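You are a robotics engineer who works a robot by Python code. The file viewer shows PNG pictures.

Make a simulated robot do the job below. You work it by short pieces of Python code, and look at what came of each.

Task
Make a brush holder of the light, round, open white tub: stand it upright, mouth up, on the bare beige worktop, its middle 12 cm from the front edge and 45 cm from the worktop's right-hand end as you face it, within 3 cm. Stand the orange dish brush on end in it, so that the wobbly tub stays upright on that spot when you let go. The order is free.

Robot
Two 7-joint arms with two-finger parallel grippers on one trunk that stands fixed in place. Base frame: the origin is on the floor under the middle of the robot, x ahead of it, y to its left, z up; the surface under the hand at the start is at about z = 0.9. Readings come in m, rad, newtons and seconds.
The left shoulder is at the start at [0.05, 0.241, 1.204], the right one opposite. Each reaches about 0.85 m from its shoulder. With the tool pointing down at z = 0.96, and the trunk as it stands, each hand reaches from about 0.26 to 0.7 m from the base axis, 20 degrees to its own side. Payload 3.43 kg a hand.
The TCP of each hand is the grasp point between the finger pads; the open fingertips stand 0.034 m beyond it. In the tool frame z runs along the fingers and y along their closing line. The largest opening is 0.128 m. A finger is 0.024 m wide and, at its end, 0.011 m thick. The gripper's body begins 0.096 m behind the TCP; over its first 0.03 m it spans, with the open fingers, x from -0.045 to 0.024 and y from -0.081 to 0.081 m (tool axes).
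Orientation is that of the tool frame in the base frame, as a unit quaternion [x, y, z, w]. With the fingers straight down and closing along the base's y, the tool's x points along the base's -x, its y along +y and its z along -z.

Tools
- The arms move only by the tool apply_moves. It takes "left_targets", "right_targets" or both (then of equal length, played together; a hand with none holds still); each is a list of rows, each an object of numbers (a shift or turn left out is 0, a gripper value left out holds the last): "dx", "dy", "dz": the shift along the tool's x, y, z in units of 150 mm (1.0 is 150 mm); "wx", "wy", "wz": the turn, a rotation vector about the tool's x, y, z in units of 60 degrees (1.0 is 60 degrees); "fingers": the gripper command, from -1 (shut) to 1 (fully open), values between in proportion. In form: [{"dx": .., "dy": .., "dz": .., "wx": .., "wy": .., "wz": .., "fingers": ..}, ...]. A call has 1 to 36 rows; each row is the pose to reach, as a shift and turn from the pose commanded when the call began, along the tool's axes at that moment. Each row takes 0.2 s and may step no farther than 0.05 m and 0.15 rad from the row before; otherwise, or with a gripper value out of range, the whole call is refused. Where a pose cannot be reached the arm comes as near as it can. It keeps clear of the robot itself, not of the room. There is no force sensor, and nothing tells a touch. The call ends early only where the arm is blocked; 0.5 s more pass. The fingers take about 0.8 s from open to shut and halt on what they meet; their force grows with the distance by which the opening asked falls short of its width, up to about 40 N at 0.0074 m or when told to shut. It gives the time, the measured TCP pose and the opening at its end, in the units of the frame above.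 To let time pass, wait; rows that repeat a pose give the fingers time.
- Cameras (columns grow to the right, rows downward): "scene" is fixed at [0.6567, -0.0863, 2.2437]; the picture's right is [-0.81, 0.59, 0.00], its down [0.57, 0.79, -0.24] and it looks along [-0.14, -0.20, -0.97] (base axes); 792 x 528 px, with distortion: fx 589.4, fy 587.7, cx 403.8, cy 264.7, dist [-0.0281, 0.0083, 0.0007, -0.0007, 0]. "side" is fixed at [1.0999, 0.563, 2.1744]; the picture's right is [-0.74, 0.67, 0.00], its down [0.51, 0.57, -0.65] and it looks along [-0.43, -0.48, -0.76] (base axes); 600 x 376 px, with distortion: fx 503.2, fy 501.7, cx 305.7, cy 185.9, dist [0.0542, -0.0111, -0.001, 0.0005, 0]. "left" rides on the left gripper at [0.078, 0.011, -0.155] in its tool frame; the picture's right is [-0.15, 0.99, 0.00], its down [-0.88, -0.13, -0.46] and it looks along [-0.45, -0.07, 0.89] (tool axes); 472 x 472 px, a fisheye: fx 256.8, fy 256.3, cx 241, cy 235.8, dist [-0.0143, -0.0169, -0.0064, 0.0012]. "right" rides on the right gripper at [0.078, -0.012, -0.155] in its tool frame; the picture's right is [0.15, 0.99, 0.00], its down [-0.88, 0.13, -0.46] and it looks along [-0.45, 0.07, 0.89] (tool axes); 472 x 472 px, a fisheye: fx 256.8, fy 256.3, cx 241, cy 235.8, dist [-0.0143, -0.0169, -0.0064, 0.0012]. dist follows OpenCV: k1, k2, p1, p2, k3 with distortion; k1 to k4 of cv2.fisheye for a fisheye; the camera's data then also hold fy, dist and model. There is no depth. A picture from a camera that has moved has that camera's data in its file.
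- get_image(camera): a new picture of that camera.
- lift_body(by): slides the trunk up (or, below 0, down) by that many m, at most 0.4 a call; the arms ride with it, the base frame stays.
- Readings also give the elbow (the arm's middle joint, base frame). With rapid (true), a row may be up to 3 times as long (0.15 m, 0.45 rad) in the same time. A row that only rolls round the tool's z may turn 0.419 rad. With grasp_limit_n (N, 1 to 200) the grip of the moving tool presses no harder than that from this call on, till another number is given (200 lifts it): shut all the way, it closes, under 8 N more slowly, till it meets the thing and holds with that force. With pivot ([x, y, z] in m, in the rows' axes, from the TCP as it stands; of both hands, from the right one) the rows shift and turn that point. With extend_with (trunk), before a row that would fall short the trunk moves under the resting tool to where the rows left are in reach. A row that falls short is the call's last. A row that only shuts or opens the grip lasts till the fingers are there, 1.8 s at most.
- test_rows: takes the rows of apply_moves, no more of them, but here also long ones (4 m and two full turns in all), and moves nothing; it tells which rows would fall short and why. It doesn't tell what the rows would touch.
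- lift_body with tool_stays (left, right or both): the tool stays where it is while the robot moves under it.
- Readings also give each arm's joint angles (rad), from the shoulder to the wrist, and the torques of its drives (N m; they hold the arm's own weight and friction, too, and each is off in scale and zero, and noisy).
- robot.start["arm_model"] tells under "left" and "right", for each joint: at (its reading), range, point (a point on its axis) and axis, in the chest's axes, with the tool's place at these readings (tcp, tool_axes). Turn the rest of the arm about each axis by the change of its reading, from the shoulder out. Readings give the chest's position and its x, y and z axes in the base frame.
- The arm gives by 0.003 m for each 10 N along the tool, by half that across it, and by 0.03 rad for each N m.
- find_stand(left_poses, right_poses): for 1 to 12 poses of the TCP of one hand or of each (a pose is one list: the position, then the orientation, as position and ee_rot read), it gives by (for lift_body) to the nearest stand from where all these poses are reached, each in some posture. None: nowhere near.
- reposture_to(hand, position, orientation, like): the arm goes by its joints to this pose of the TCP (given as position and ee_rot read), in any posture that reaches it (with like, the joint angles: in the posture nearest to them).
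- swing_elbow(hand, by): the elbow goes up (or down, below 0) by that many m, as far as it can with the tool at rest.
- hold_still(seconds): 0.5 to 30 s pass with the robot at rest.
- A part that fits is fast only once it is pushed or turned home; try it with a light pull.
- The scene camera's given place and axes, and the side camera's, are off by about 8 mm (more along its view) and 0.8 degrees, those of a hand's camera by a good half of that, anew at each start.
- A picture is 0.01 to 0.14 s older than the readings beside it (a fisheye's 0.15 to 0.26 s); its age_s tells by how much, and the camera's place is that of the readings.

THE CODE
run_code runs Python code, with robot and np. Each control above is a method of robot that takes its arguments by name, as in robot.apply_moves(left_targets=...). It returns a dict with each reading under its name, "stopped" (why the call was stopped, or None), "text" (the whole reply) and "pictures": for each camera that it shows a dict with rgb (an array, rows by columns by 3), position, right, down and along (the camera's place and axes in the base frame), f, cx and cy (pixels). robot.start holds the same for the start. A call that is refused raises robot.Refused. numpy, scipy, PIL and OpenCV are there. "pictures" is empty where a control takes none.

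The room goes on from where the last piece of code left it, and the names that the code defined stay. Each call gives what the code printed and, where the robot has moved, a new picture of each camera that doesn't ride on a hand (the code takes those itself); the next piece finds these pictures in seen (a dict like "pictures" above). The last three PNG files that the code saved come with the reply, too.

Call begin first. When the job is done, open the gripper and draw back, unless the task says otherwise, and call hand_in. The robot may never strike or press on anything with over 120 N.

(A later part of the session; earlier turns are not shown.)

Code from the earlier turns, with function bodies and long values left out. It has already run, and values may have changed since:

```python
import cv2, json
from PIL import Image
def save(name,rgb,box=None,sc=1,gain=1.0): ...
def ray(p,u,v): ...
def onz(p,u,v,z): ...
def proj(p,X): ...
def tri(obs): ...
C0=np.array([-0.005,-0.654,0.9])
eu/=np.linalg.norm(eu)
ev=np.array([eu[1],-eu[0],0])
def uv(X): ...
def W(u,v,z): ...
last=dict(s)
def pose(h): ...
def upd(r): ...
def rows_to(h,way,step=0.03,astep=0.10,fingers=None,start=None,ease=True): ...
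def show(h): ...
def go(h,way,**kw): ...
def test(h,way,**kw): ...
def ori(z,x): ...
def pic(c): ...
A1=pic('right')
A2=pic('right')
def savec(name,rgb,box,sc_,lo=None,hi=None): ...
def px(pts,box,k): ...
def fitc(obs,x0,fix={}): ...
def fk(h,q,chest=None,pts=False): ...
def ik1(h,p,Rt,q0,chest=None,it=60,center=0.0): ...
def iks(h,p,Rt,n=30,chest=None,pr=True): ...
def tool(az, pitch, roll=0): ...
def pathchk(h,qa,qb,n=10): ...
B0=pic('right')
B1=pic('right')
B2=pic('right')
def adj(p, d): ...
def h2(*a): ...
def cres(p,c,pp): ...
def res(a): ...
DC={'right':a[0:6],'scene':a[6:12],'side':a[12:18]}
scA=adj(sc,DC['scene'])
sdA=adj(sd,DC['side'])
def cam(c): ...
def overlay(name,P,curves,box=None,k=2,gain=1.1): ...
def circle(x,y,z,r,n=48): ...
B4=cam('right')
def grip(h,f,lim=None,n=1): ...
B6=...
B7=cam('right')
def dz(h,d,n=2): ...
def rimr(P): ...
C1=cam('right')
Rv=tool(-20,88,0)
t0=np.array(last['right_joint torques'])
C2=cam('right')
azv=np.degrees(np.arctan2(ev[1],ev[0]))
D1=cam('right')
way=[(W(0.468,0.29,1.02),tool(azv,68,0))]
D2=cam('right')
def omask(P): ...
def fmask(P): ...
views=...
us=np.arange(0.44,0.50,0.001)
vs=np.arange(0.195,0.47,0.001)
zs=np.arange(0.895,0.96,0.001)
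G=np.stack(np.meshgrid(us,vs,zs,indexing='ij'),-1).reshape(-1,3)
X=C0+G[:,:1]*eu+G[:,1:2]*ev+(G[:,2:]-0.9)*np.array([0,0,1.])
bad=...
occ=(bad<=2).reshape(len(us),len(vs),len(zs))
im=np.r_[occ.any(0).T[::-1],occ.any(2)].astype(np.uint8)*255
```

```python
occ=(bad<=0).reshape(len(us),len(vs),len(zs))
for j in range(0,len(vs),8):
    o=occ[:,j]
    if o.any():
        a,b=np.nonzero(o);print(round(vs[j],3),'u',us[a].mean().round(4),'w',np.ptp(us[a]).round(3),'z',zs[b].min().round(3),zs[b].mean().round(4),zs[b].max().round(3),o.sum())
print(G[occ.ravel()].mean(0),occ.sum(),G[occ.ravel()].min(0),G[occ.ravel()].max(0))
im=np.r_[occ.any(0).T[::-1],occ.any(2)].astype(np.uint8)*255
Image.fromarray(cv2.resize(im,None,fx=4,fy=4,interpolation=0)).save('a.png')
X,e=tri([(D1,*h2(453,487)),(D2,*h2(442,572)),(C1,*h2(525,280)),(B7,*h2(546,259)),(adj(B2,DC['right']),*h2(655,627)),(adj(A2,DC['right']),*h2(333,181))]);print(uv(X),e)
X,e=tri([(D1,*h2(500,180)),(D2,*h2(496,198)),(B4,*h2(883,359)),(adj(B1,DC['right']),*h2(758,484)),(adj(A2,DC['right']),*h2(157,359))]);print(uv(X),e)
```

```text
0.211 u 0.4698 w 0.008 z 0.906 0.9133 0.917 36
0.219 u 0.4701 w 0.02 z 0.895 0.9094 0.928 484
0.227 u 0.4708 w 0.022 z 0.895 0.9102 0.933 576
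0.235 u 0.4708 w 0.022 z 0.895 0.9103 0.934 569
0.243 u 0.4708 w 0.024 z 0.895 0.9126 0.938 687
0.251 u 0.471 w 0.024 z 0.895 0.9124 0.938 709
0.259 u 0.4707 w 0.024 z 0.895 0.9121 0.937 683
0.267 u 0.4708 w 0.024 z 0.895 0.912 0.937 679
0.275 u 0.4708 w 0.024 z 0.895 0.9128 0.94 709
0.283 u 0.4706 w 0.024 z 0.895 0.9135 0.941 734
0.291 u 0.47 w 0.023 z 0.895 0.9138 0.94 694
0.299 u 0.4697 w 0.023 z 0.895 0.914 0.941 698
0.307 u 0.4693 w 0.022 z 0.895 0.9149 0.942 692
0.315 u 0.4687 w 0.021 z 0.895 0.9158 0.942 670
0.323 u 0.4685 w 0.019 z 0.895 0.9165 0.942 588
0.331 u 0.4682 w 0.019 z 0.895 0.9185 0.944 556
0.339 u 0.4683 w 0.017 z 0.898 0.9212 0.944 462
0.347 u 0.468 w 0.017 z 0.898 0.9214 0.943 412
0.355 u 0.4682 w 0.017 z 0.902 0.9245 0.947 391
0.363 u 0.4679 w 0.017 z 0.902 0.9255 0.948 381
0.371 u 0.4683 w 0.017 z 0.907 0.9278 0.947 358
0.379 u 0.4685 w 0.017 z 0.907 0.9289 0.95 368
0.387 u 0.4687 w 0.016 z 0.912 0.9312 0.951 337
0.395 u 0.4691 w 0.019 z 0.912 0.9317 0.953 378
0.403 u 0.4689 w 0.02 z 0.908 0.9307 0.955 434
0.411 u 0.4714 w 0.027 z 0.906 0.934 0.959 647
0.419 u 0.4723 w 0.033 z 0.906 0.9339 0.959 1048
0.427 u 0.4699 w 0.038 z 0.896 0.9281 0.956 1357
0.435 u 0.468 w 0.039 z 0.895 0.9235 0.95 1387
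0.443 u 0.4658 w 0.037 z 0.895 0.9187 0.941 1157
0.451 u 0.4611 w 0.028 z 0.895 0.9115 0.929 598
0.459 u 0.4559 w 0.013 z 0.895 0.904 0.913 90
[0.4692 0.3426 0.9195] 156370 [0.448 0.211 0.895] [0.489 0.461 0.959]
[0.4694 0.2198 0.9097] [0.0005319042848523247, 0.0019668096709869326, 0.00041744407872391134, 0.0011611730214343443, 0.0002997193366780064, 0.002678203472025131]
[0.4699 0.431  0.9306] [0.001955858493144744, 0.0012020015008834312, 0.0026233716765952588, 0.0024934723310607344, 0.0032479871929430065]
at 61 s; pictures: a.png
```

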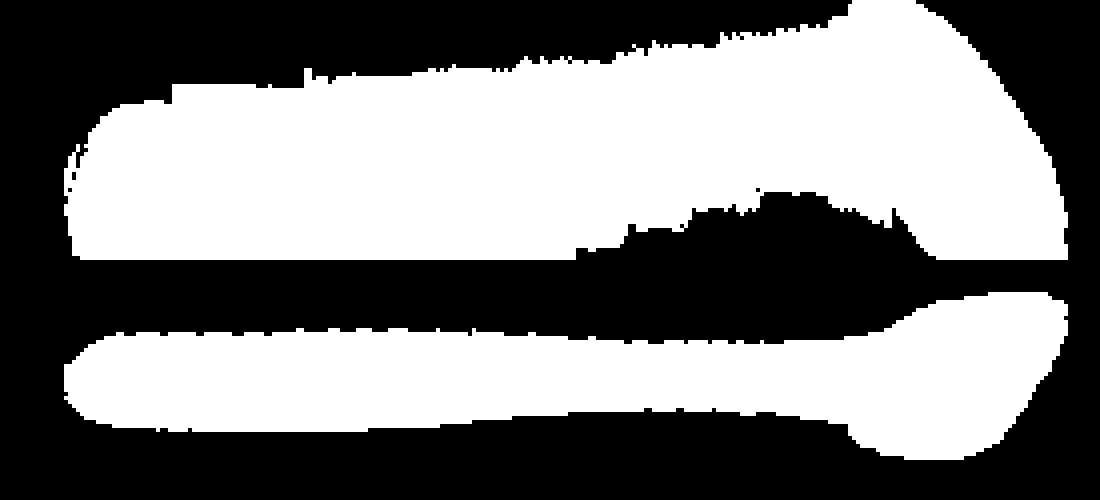

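```python
Rk=tool(azv,68,0)
# final tool pose: tilt 65 deg about the closing axis, yaw by 180
Rf=tool(-35,47,180)
Pf=W(0.452+0.008,0.117+0.055,1.085)
q,e,mg=ik1('right',Pf,Rf,[1.8,1.2,-1.7,1.9,1.1,-1.4,1.3],center=0.2);print(q,e,mg,uv(fk('right',q,None,True)[2][3]))
Pk=W(0.4703,0.2685,0.9385)
go('right',[(W(0.4703,0.275,0.99),Rk)],fingers=-0.15,step=0.01)
go('right',[(Pk+[0,0,0.012],Rk)],step=0.01)
E1=cam('right');save('a.png',E1['rgb'],None,2,1.1)
Sd=cam('side');savec('b.png',Sd['rgb'],(160,90,300,200),7)
```

```text
[ 1.9265  1.5234 -1.7478  2.2992  0.9663 -1.5399  1.358 ] 5.035233493099409e-05 0.21404113325600438 [ 0.1364 -0.0101  1.2185]
right p [ 0.5218 -0.5117  0.9909] uv [0.4707 0.2761 0.9909] x [ 0.662 -0.65   0.373] z [ 0.266 -0.262 -0.928] gap 0.1028 
   q [1.646, 1.243, -1.667, 1.574, 1.244, -1.379, -1.997] elbow [0.1691, -0.5314, 1.2184] stop None t 61.8
right p [ 0.5147 -0.507   0.9493] uv [0.4691 0.2677 0.9493] x [ 0.66  -0.651  0.374] z [ 0.262 -0.267 -0.927] gap 0.0541 
   q [1.564, 1.25, -1.689, 1.6, 1.203, -1.297, -1.939] elbow [0.1665, -0.5281, 1.2048] stop None t 63.6
at 64 s; pictures: scene, side, a.png, b.png
```

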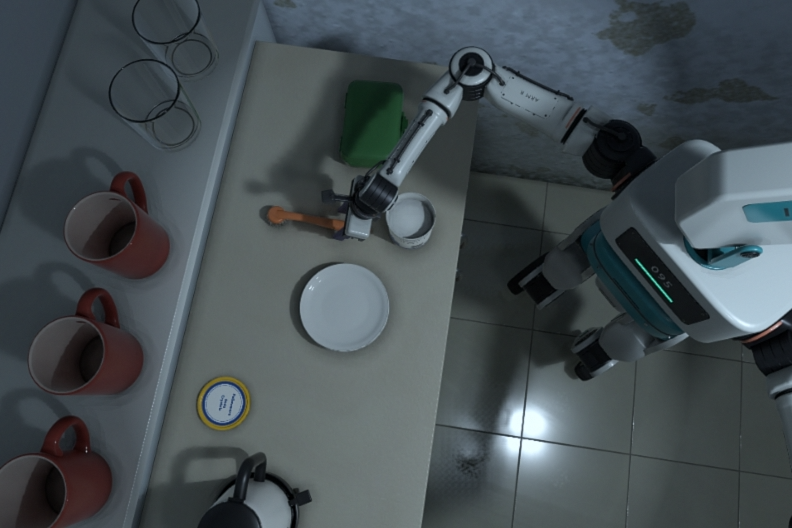

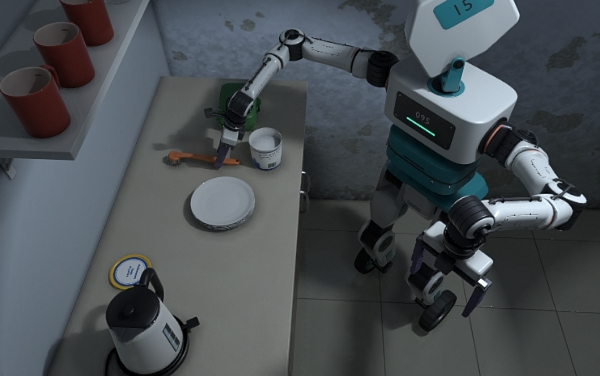

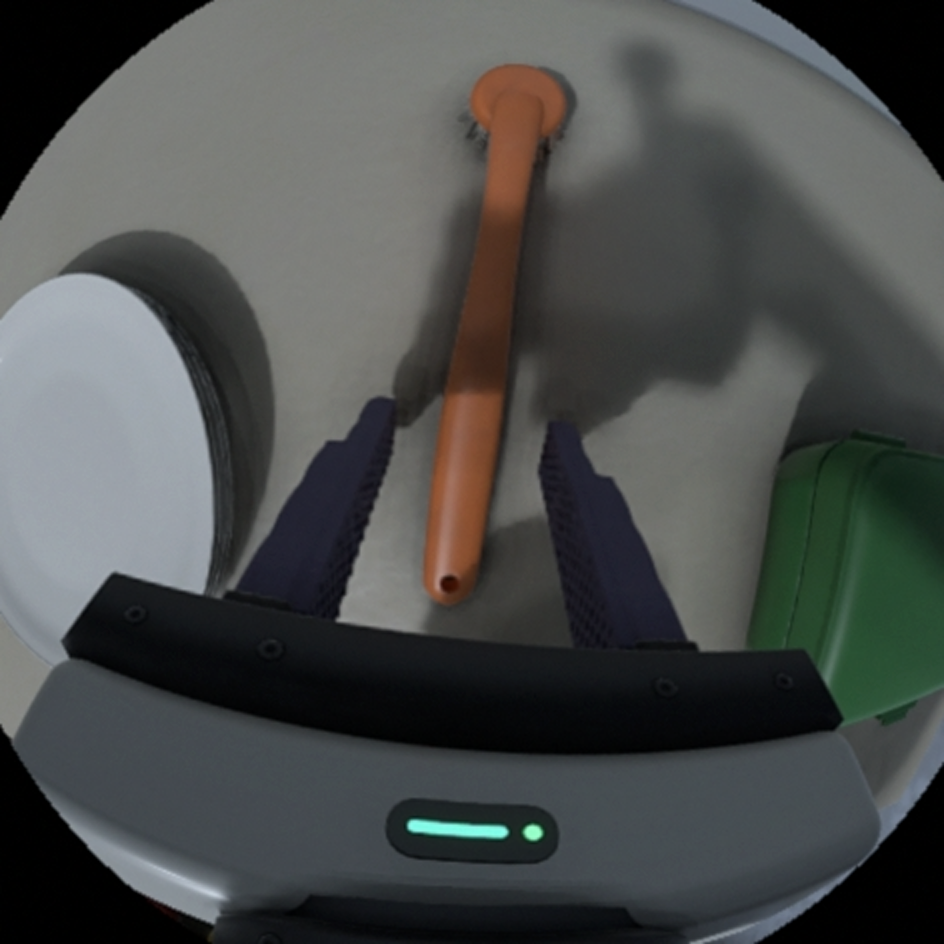

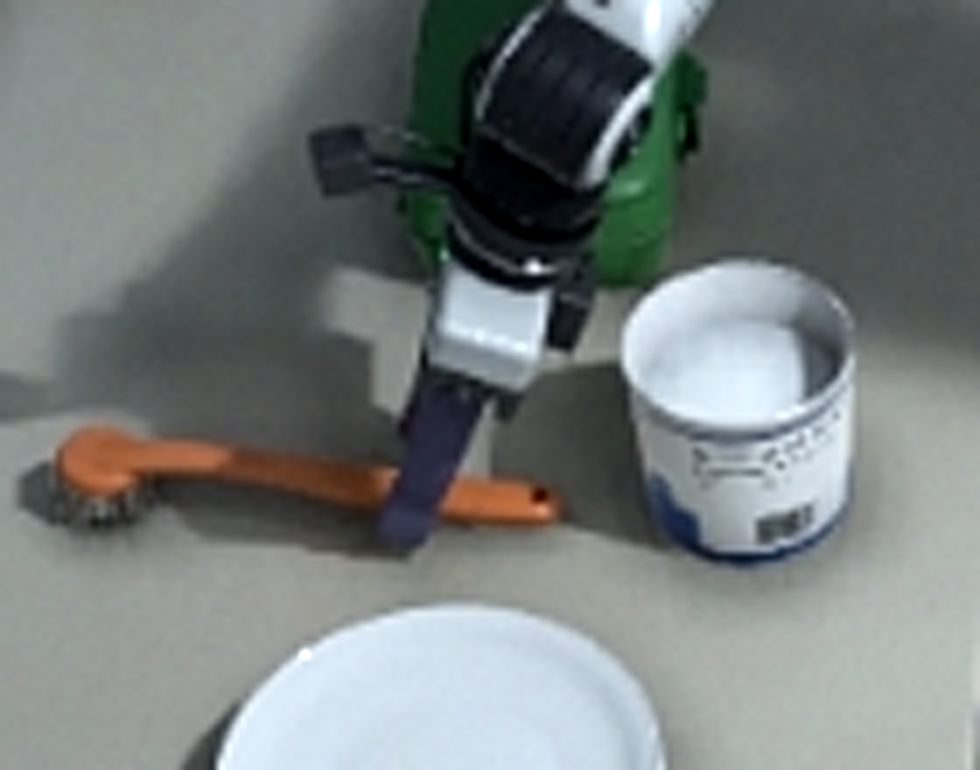

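```python
def step(h,d):
    p,Rr=pose(h);upd(robot.apply_moves(**{h+'_targets':rows_to(h,[(p+np.array(d),Rr)],step=0.004)}))
    return np.array(last[h+'_joint torques'])
t0=step('right',[0,0,-0.004]);print(last['right_position'],t0)
for i in range(6):
    if last['right_position'][2]<0.9378: break
    t=step('right',[0,0,-0.002]);print(last['right_position'],t-t0)
    if (t0-t)[[0,2]].sum()>1.2:
        print('touch');step('right',[0,0,0.003]);break
grip('right',-1,22,3)
E2=cam('right');pk,Rk_=pose('right');print(last['right_joint torques'])
if last['right_finger_gap']>0.015:
    dz('right',0.03,4)
    E3=cam('right');save('b.png',E3['rgb'],None,2,1.1)
save('a.png',E2['rgb'],None,2,1.1)
Sd=cam('side');savec('c.png',Sd['rgb'],(160,90,300,200),7)
```

```text
[0.5161, -0.5071, 0.9464] [ 9.2  -0.87  5.47 -0.78 -0.53  0.08  0.08]
[0.5168, -0.5067, 0.9442] [-0.06  0.2   0.24  0.11 -0.01  0.01 -0.02]
[0.5176, -0.507, 0.9408] [ 0.07  0.12  0.14  0.01 -0.01  0.02  0.03]
[0.5164, -0.5076, 0.9392] [-0.04  0.22  0.23  0.19 -0.03  0.    0.  ]
[0.5153, -0.5074, 0.9375] [ 0.    0.4   0.16  0.05 -0.03  0.01 -0.01]
right p [ 0.5153 -0.5074  0.9375] uv [0.4692 0.2684 0.9375] x [ 0.662 -0.649  0.374] z [ 0.262 -0.266 -0.928] gap 0.0244 
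   q [1.541, 1.239, -1.712, 1.588, 1.192, -1.257, -1.923] elbow [0.1689, -0.527, 1.2093] stop None t 69.1
[9.33, -0.25, 5.74, -0.56, -0.52, 0.07, 0.04]
right p [ 0.5155 -0.5073  0.9678] uv [0.4694 0.2685 0.9678] x [ 0.663 -0.649  0.373] z [ 0.263 -0.264 -0.928] gap 0.0244 
   q [1.585, 1.25, -1.674, 1.6, 1.216, -1.33, -1.955] elbow [0.166, -0.5303, 1.2134] stop None t 70.5
at 71 s; pictures: scene, side, b.png, a.png, c.png
```

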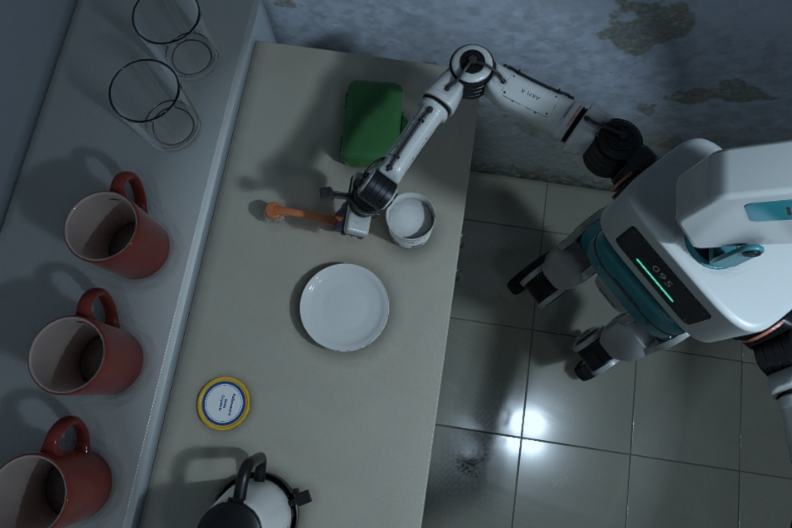

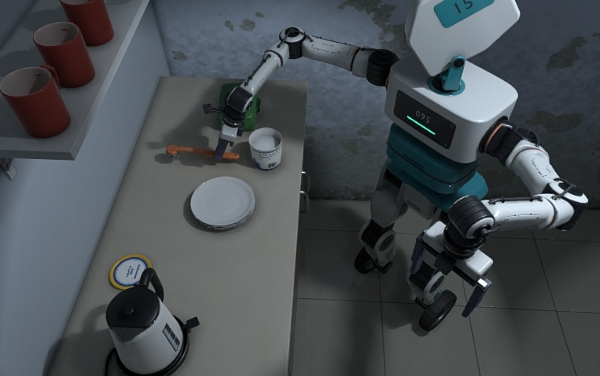

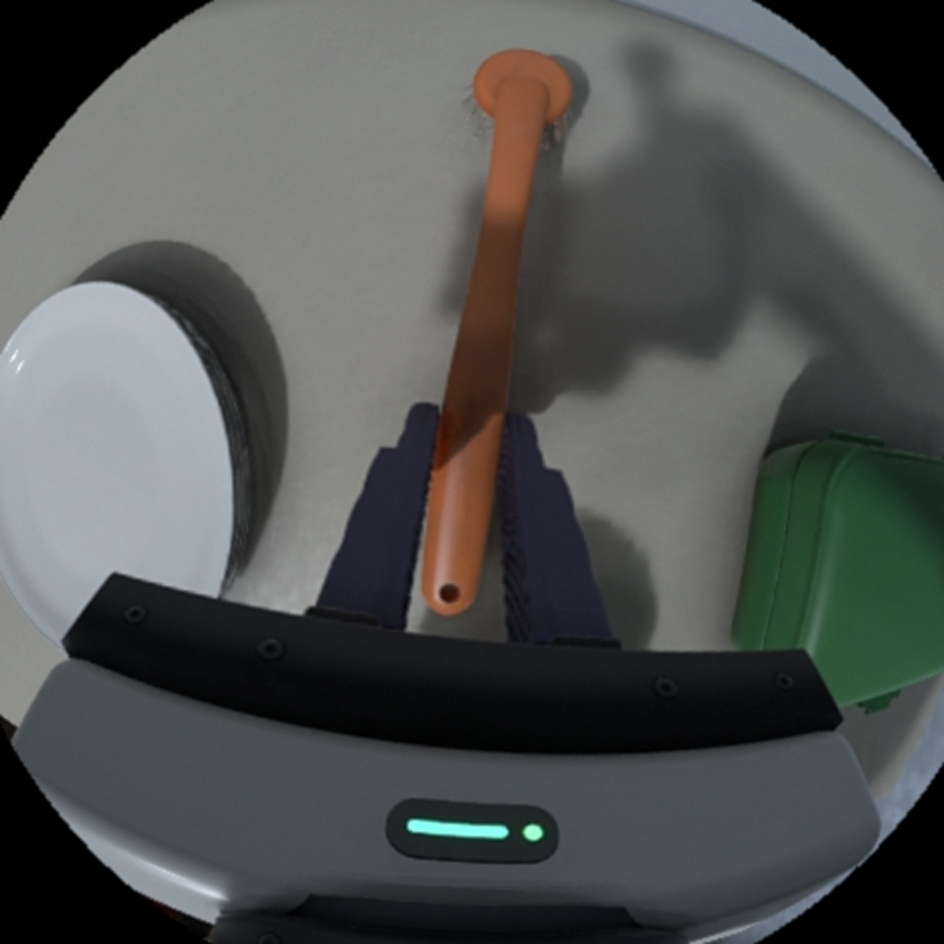

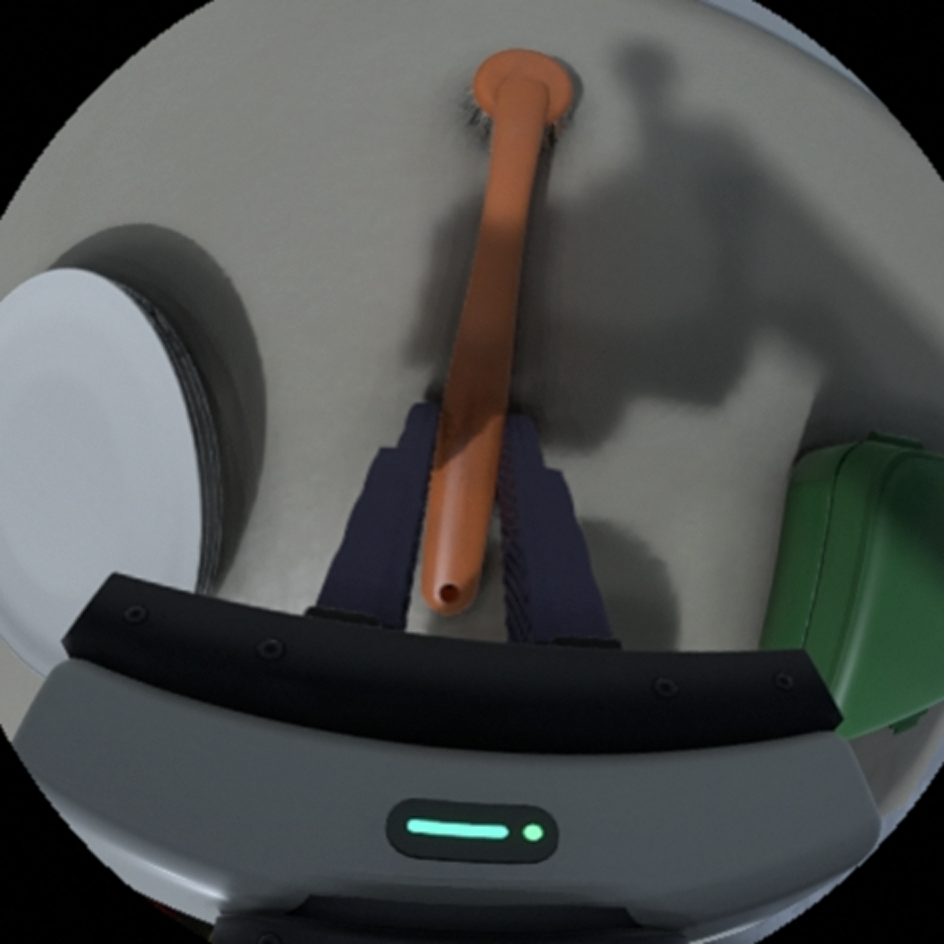

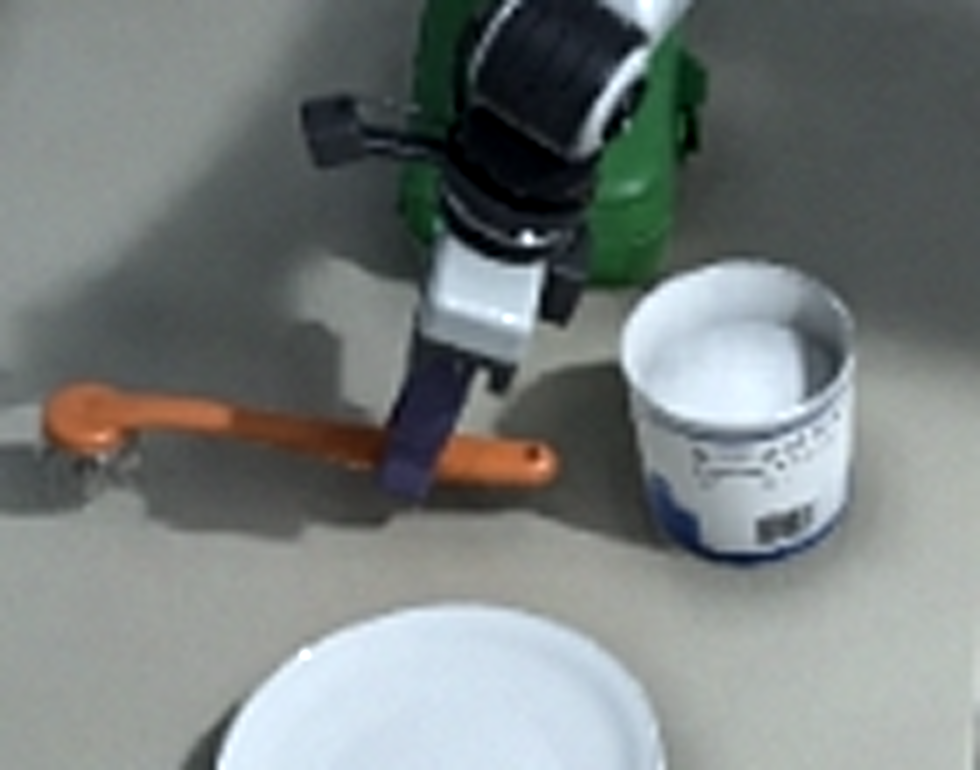

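```python
def T(X): return Rk_.inv().apply(np.array(X)-pk)
U=0.4698
prof=[(0.211,0.909),(0.22,0.909),(0.25,0.911),(0.28,0.913),(0.315,0.916),(0.34,0.921),(0.36,0.925),(0.38,0.929),(0.40,0.932),(0.431,0.931),(0.449,0.929)]
BA=np.array([T(W(U,v,z)) for v,z in prof])
tt=np.linspace(0,2*np.pi,12,endpoint=False)
BB=np.array([T(W(U+0.022*np.sin(t),0.431+0.022*np.cos(t),0.901)) for t in tt])
print(BA[[0,3,-1]],BB[0])
Pr=W(0.47,0.2,1.22);Rr0=tool(-40,62,0)
way=[(W(0.47,0.268,1.08),Rk_),(Pr,Rr0),(Pr,tool(-40,62,90)),(Pr,tool(-40,62,179))]
test('right',way,step=0.03,astep=0.15)
q=last['right_joint angles']
for p_,R_ in way+[(W(0.46,0.172,1.22),tool(-35,47,180)),(Pf,Rf)]:
    q,e,mg=ik1('right',p_,R_,q);print(q.round(2),round(e,4),uv(fk('right',q,None,True)[2][3]),uv(p_+R_.apply(BB[0])))
```

```text
[[-0.0639 -0.0007  0.005 ]
 [ 0.0016 -0.0008  0.0271]
 [ 0.1643 -0.0009  0.0753]] [ 0.1576 -0.0011  0.1028]
every row is in reach
[ 1.78  1.23 -1.58  1.57  1.3  -1.6  -2.05] 0.0 [0.2147 0.0352 1.2394] [0.4706 0.4526 1.0435]
[ 2.04  1.21 -1.44  1.75  1.36 -1.92 -2.03] 0.0 [0.2106 0.0282 1.2741] [0.4858 0.3867 1.2032]
[ 2.    1.21 -1.39  1.75  1.34 -1.94 -0.47] 0.0002 [0.2128 0.03   1.2699] [0.3168 0.2614 1.1297]
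[ 1.94  1.2  -1.32  1.75  1.33 -1.95  1.08] 0.0002 [0.2153 0.032  1.2654] [0.459  0.1097 1.0553]
[ 1.94  1.37 -1.31  2.12  1.21 -1.85  1.16] 0.0 [0.1705 0.0118 1.2471] [0.4515 0.1277 1.0373]
[ 1.67  1.53 -1.49  2.3   0.95 -1.54  1.36] 0.0 [ 0.1364 -0.0103  1.2182] [0.4515 0.1277 0.9023]
at 71 s; pictures: scene, side
```

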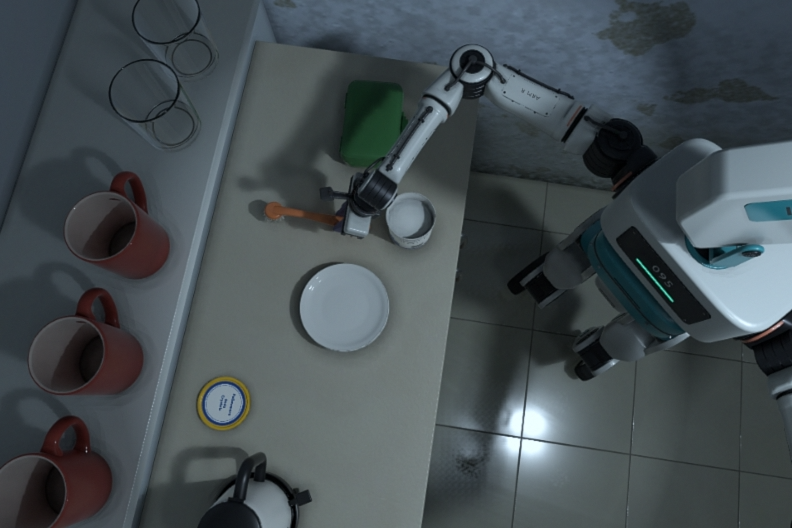

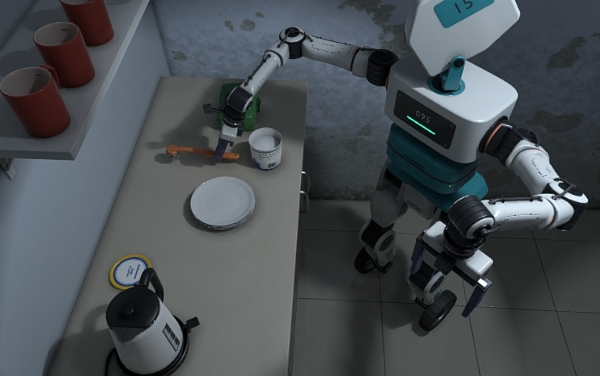

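```python
Pr=W(0.47,0.2,1.225)
go('right',[(W(0.47,0.268,1.08),Rk_),(Pr,tool(-40,57,0))],step=0.02,astep=0.05)
go('right',[(Pr,tool(-40,57,90)),(Pr,tool(-40,57,179))],astep=0.1)
F1=cam('right');save('a.png',F1['rgb'],None,2,1.1)
```

```text
right p [ 0.4644 -0.4595  1.224 ] uv [0.4677 0.1985 1.224 ] x [ 0.638 -0.539  0.55 ] z [ 0.421 -0.354 -0.835] gap 0.0244 
   q [1.981, 1.243, -1.375, 1.848, 1.281, -1.908, -1.998] elbow [0.1569, -0.5263, 1.2693] stop None t 74.0
right p [ 0.4702 -0.4583  1.225 ] uv [0.4726 0.2018 1.225 ] x [-0.655  0.526 -0.543] z [ 0.415 -0.35  -0.84 ] gap 0.0244 
   q [1.962, 1.21, -1.33, 1.805, 1.272, -1.937, 1.103] elbow [0.165, -0.5242, 1.2639] stop None t 81.0
at 81 s; pictures: scene, side, a.png
```

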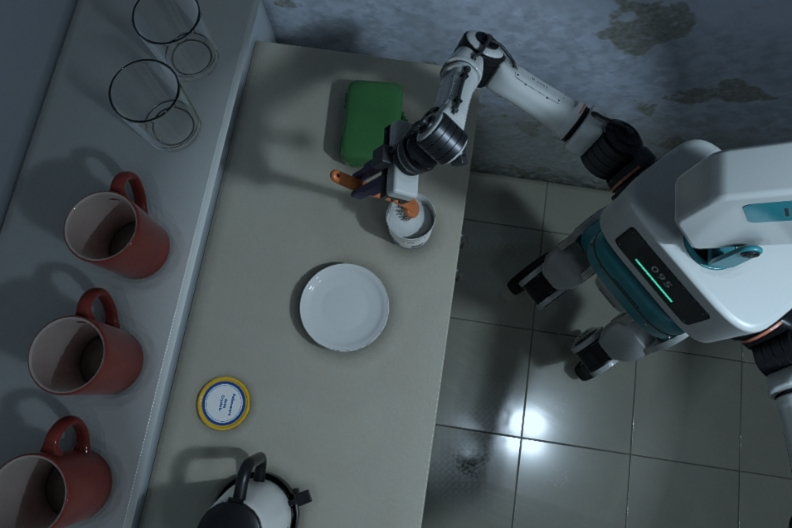

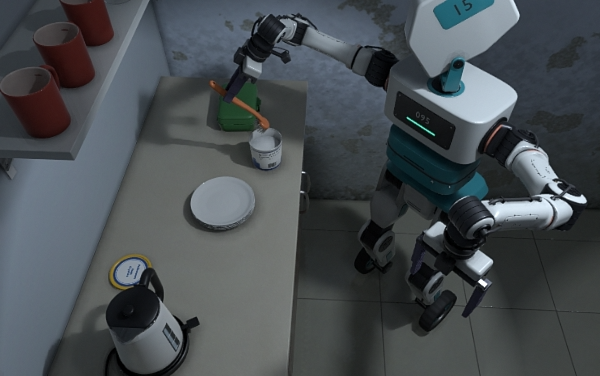

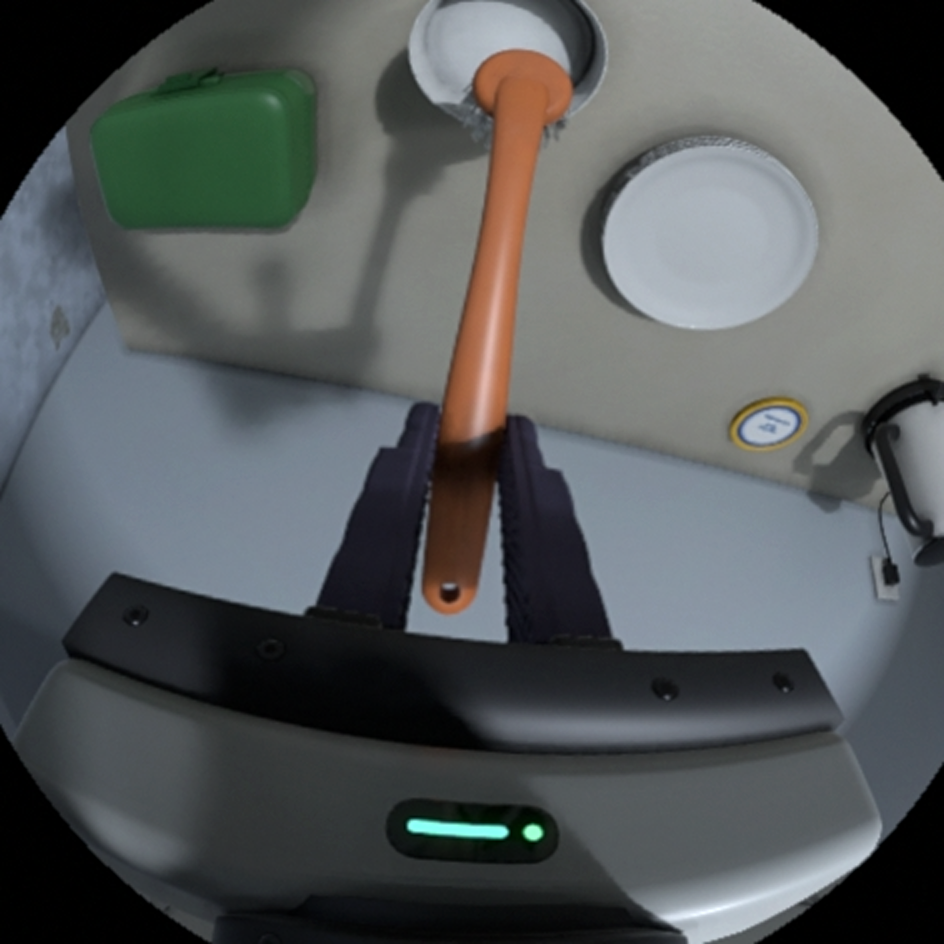

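```python
PL=np.array([0.47,-0.15,1.04]);RL=tool(-106,0,0)
wayL=[([0.48,0.15,1.15],tool(-120,60,0)),([0.47,-0.03,1.08],tool(-106,15,0)),(PL,RL)]
test('left',wayL,step=0.035,astep=0.12)
q=last['left_joint angles']
for p_,R_ in wayL:
    q,e,mg=ik1('left',p_,R_,q,center=0.1);Pj=fk('left',q,None,True)[2];print(q.round(2),round(e,4),uv(Pj[3]),uv(Pj[5]),uv(p_))
```

```text
every row is in reach
[ 1.94  0.65 -1.7   1.3   2.34 -1.66  1.76] 0.0 [ 0.9697 -0.5368  1.2986] [ 1.0277 -0.2471  1.3543] [ 0.9134 -0.2175  1.15  ]
[ 1.08  0.5  -1.01  1.41  2.28 -1.2   1.92] 0.0 [ 0.9488 -0.5015  1.0868] [ 0.9783 -0.2073  1.141 ] [ 0.778  -0.0985  1.08  ]
[ 0.89  0.11 -0.89  1.11  2.23 -1.15  1.69] 0.0 [ 0.8645 -0.4251  1.023 ] [ 0.8998 -0.1271  1.0399] [ 0.6924 -0.0144  1.04  ]
at 81 s; pictures: scene, side
```

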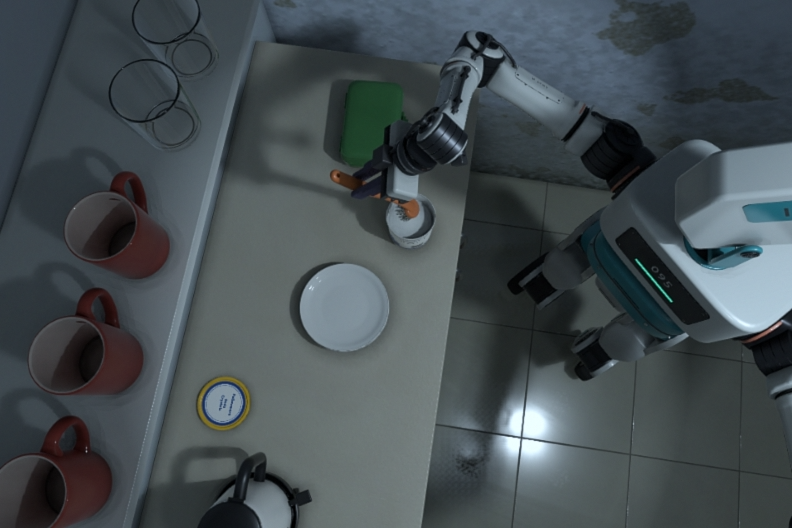

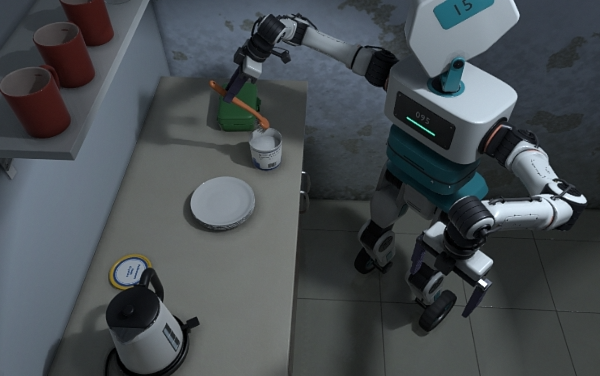

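```python
go('left',wayL,step=0.035,astep=0.12)
AZ=-32;ld=np.array([np.cos(np.radians(AZ)),np.sin(np.radians(AZ)),0]);lat=np.array([-ld[1],ld[0],0])
TC=np.array([0.3957,-0.4148,0.0])
Rf=tool(AZ,46,180)
def tcp_for(r,z,Rf,l=0): return TC+ld*r+lat*l+[0,0,z]-Rf.apply(BB[0])
def rel(X): X=np.atleast_2d(X)-TC; return np.c_[X@ld,X@lat,X[:,2]]
P_=tcp_for(0,0.905,Rf);print(rel(P_+Rf.apply(BA)),rel(P_+Rf.apply(BB)))
go('right',[(tcp_for(-0.003,1.03,Rf),Rf)],step=0.01,astep=0.04)
L1=cam('left');F2=cam('right')
p,Rr=pose('right')
overlay('a.png',L1,[circle(TC[0],TC[1],1.0085,.0545),p+Rr.apply(BA),p+Rr.apply(BB)],(120,40,360,300),4)
save('b.png',F2['rgb'],None,2,1.1)
```

```text
left p [ 0.4698 -0.1498  1.0414] uv [ 0.6924 -0.0147  1.0414] x [-0.002  0.     1.   ] z [-0.273 -0.962 -0.   ] gap 0.1281 
   q [0.993, 0.18, -1.121, 1.105, 2.489, -1.058, 1.573] elbow [0.3139, 0.2788, 1.0508] stop None t 85.6
[[ 0.0914  0.0004  1.1292]
 [ 0.0877  0.0004  1.121 ]
 [ 0.0736  0.0004  1.0944]
 [ 0.0596  0.0003  1.0679]
 [ 0.0426  0.0003  1.0371]
 [ 0.0278  0.0003  1.0163]
 [ 0.016   0.0003  0.9997]
 [ 0.0042  0.0003  0.9831]
 [-0.0067  0.0003  0.966 ]
 [-0.0184  0.0002  0.9373]
 [-0.0239  0.0002  0.9201]] [[ 0.      0.      0.905 ]
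 [ 0.0011 -0.011   0.9077]
 [ 0.0044 -0.019   0.9151]
 [ 0.0089 -0.022   0.9252]
 [ 0.0134 -0.019   0.9352]
 [ 0.0167 -0.0109  0.9425]
 [ 0.0179  0.0001  0.9452]
 [ 0.0168  0.0111  0.9424]
 [ 0.0135  0.0191  0.9351]
 [ 0.0091  0.022   0.925 ]
 [ 0.0046  0.0191  0.915 ]
 [ 0.0013  0.011   0.9076]]
right p [ 0.4312 -0.4346  1.2117] uv [0.4622 0.1574 1.2117] x [-0.617  0.376 -0.691] z [ 0.584 -0.37  -0.723] gap 0.0244 
   q [1.927, 1.403, -1.293, 2.189, 1.229, -1.829, 1.159] elbow [0.1144, -0.5419, 1.2416] stop None t 87.2
at 87 s; pictures: scene, side, a.png, b.png
```

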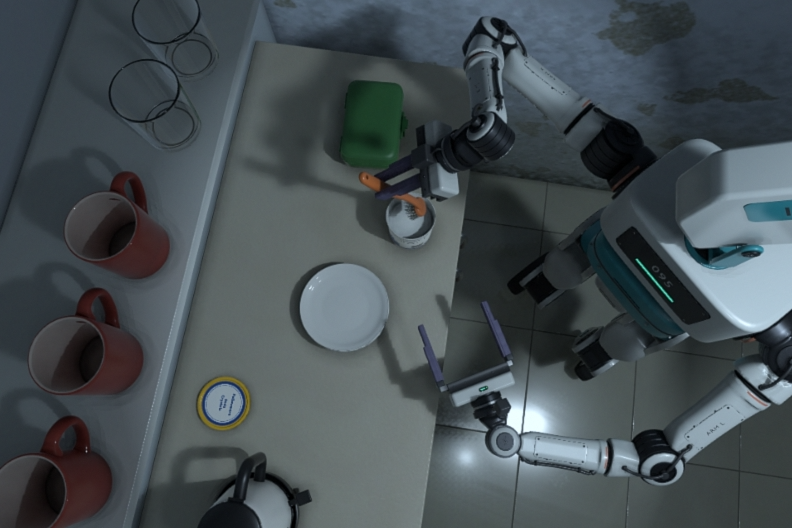

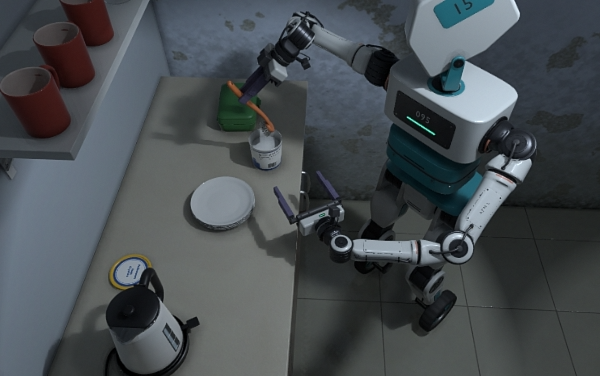

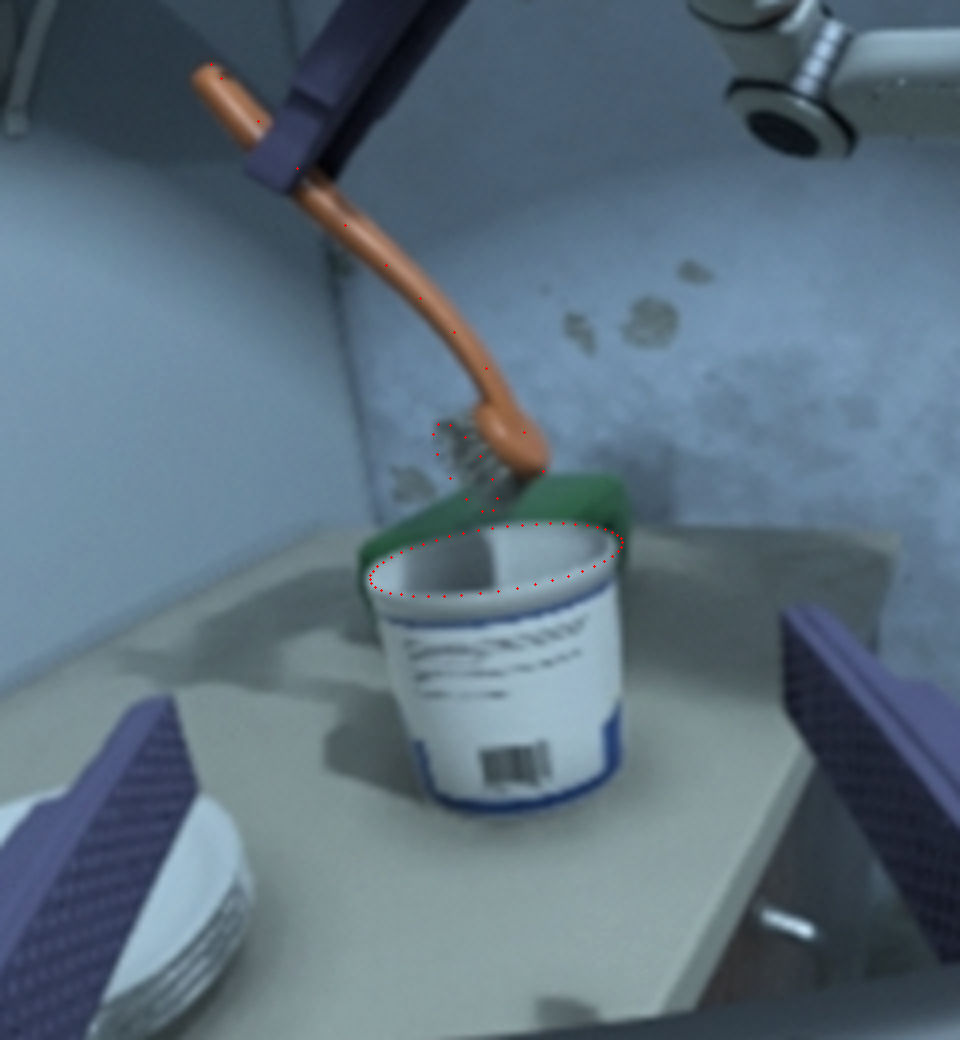

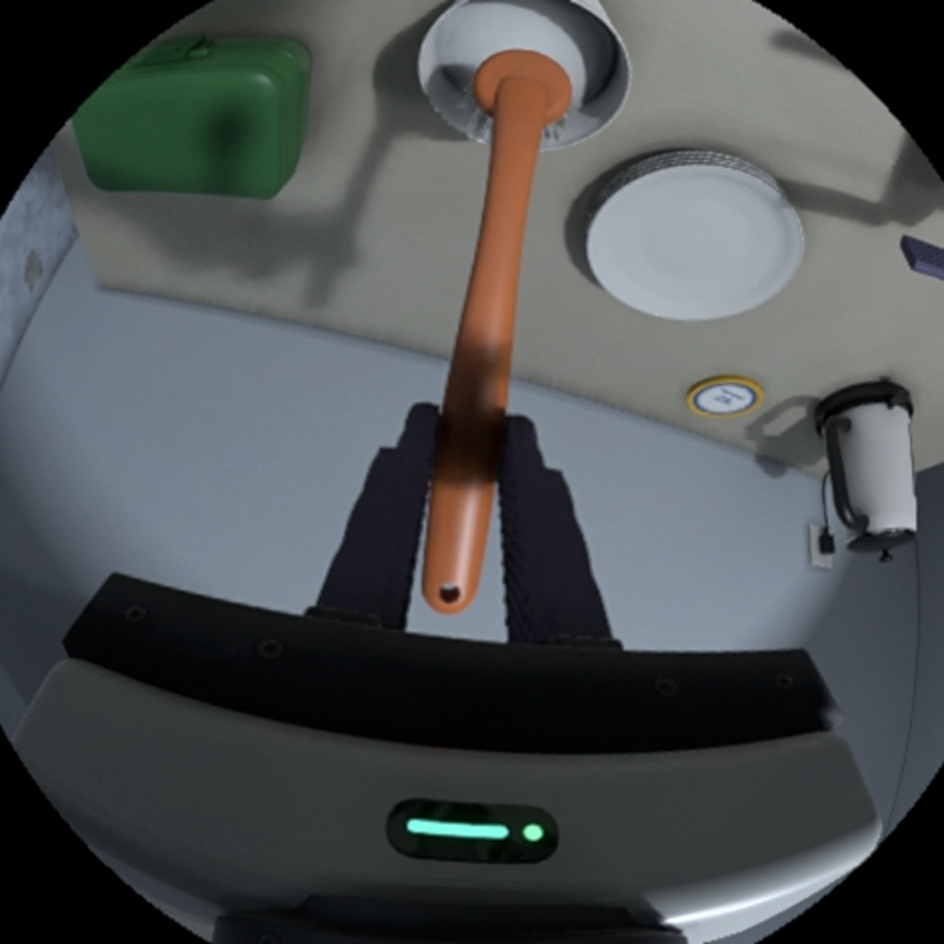

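```python
Rf=tool(AZ,47,180)
way=[(tcp_for(0.003,0.98,Rf),Rf),(tcp_for(0.010,0.92,Rf),Rf)]
test('right',way,step=0.008)
go('right',way,step=0.008,astep=0.04)
def look(box=(150,90,330,270),k=5,ov=True):
    global Lx,Fx
    Lx=cam('left');Fx=cam('right');p,Rr=pose('right')
    overlay('a.png',Lx,[circle(TC[0],TC[1],1.0085,.0545),p+Rr.apply(BA),p+Rr.apply(BB)] if ov else [],box,k)
    save('b.png',Fx['rgb'],None,2,1.1)
    print('pivot',rel(p+Rr.apply(BB[0])),last['right_joint torques'])
look()
```

```text
every row is in reach
right p [ 0.4446 -0.4425  1.1024] uv [0.466  0.1725 1.1024] x [-0.618  0.386 -0.684] z [ 0.581 -0.362 -0.729] gap 0.0244 
   q [1.676, 1.527, -1.433, 2.29, 1.007, -1.543, 1.278] elbow [0.0817, -0.5497, 1.218] stop None t 90.6
pivot [[0.0116 0.0014 0.9196]] [5.38, -1.05, 5.12, -1.04, -0.94, 0.14, 0.11]
at 91 s; pictures: scene, side, a.png, b.png
```

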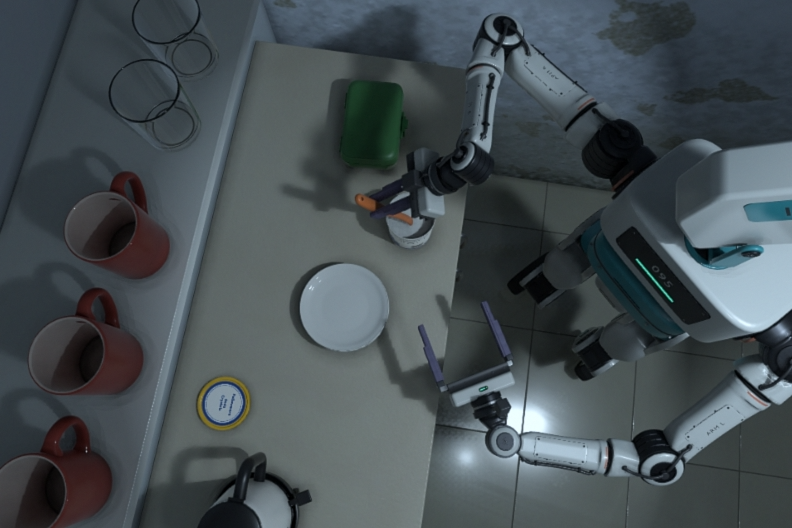

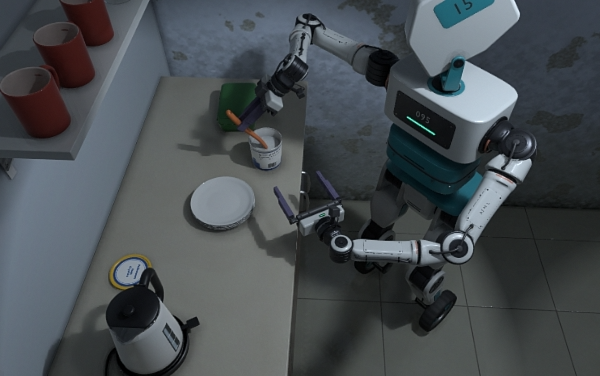

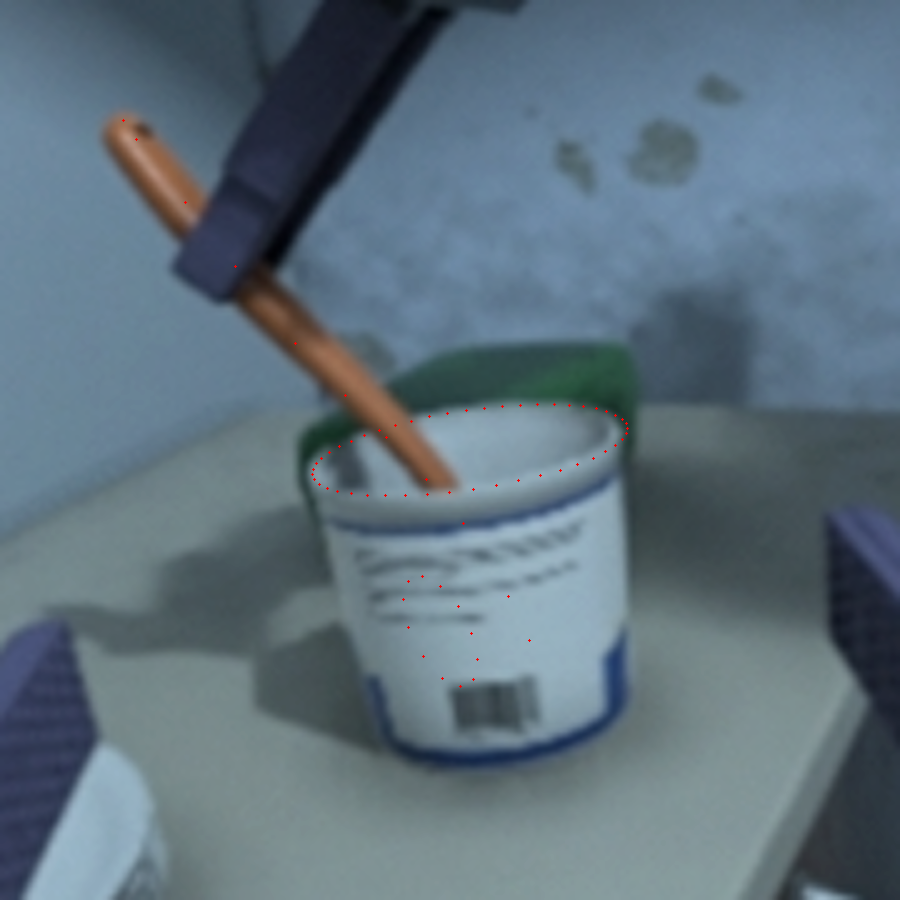

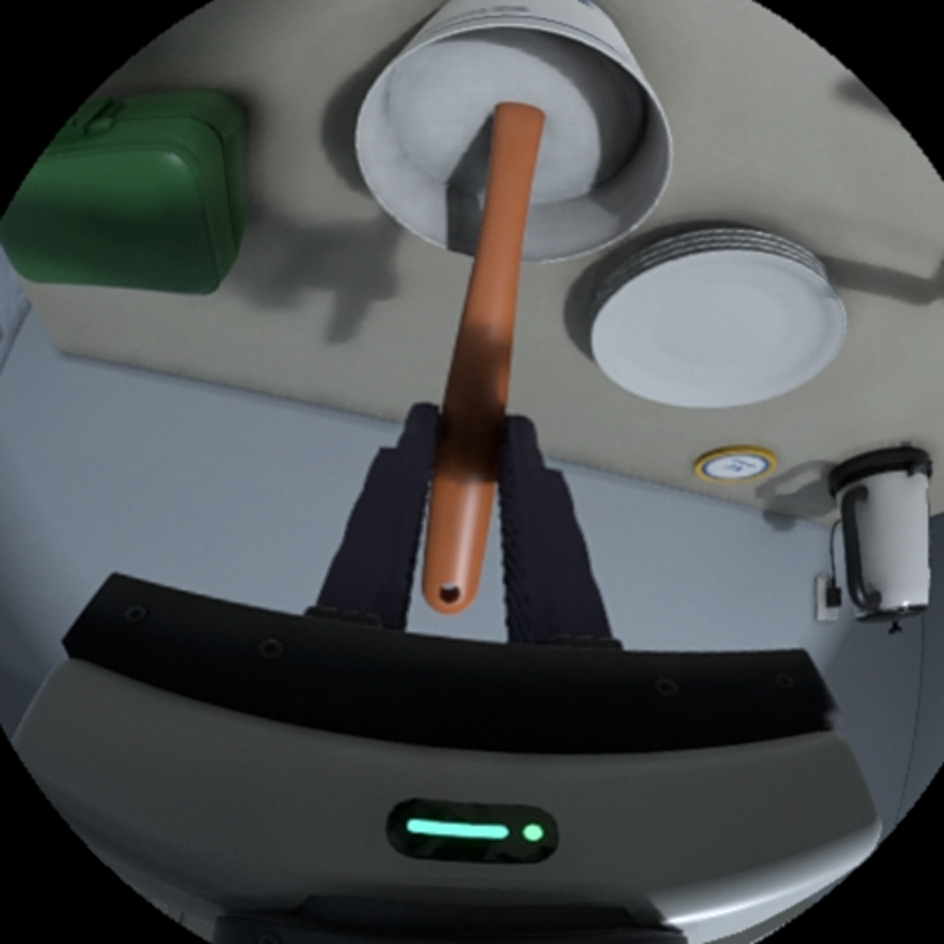

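```python
def holepx(P):
    g=P['rgb'][283:312,208:242].astype(float);m=(g[...,0]-g[...,2]).clip(0);m=np.clip(m-15,0,25)
    ys,xs=np.mgrid[283:312,208:242];return round((m*xs).sum()/m.sum(),2),round((m*ys).sum()/m.sum(),2)
h0=holepx(Fx);print(h0)
t0=np.array(last['right_joint torques'])
for i in range(11):
    t=step('right',[0,0,-0.002]);Fx=cam('right');p,Rr=pose('right');hp=holepx(Fx)
    print(rel(p+Rr.apply(BB[0])),hp,t-t0)
    if (t0-t)[[0,2]].sum()>0.9 or abs(hp[1]-h0[1])>0.3: print('touch');break
    if (p+Rr.apply(BB[0]))[2]<0.901: break
look()
```

```text
(np.float64(225.03), np.float64(293.22))
[[0.0117 0.0011 0.9178]] (np.float64(225.02), np.float64(293.22)) [-0.01  0.01 -0.09 -0.12 -0.11  0.05 -0.02]
[[0.0125 0.0012 0.9159]] (np.float64(225.03), np.float64(293.22)) [ 0.    0.08 -0.03 -0.01 -0.05  0.02 -0.05]
[[0.0112 0.0014 0.914 ]] (np.float64(225.03), np.float64(293.22)) [ 0.07  0.1  -0.12  0.07 -0.07  0.02 -0.04]
[[0.0117 0.0016 0.9127]] (np.float64(225.01), np.float64(293.2)) [ 0.05  0.16  0.1   0.15 -0.03  0.03 -0.05]
[[ 0.0108 -0.0003  0.9098]] (np.float64(225.05), np.float64(293.25)) [-0.02 -0.07  0.04 -0.24 -0.04  0.03 -0.09]
[[0.0117 0.0006 0.909 ]] (np.float64(225.04), np.float64(293.21)) [-0.07  0.26  0.06  0.07 -0.03  0.   -0.04]
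[[0.0121 0.0006 0.9086]] (np.float64(225.03), np.float64(293.25)) [-0.97 -0.58 -1.25  0.02  0.73 -0.13 -0.08]
touch
pivot [[0.0121 0.0006 0.9086]] [4.41, -1.63, 3.87, -1.02, -0.21, 0.01, 0.03]
at 95 s; pictures: scene, side, a.png, b.png
```

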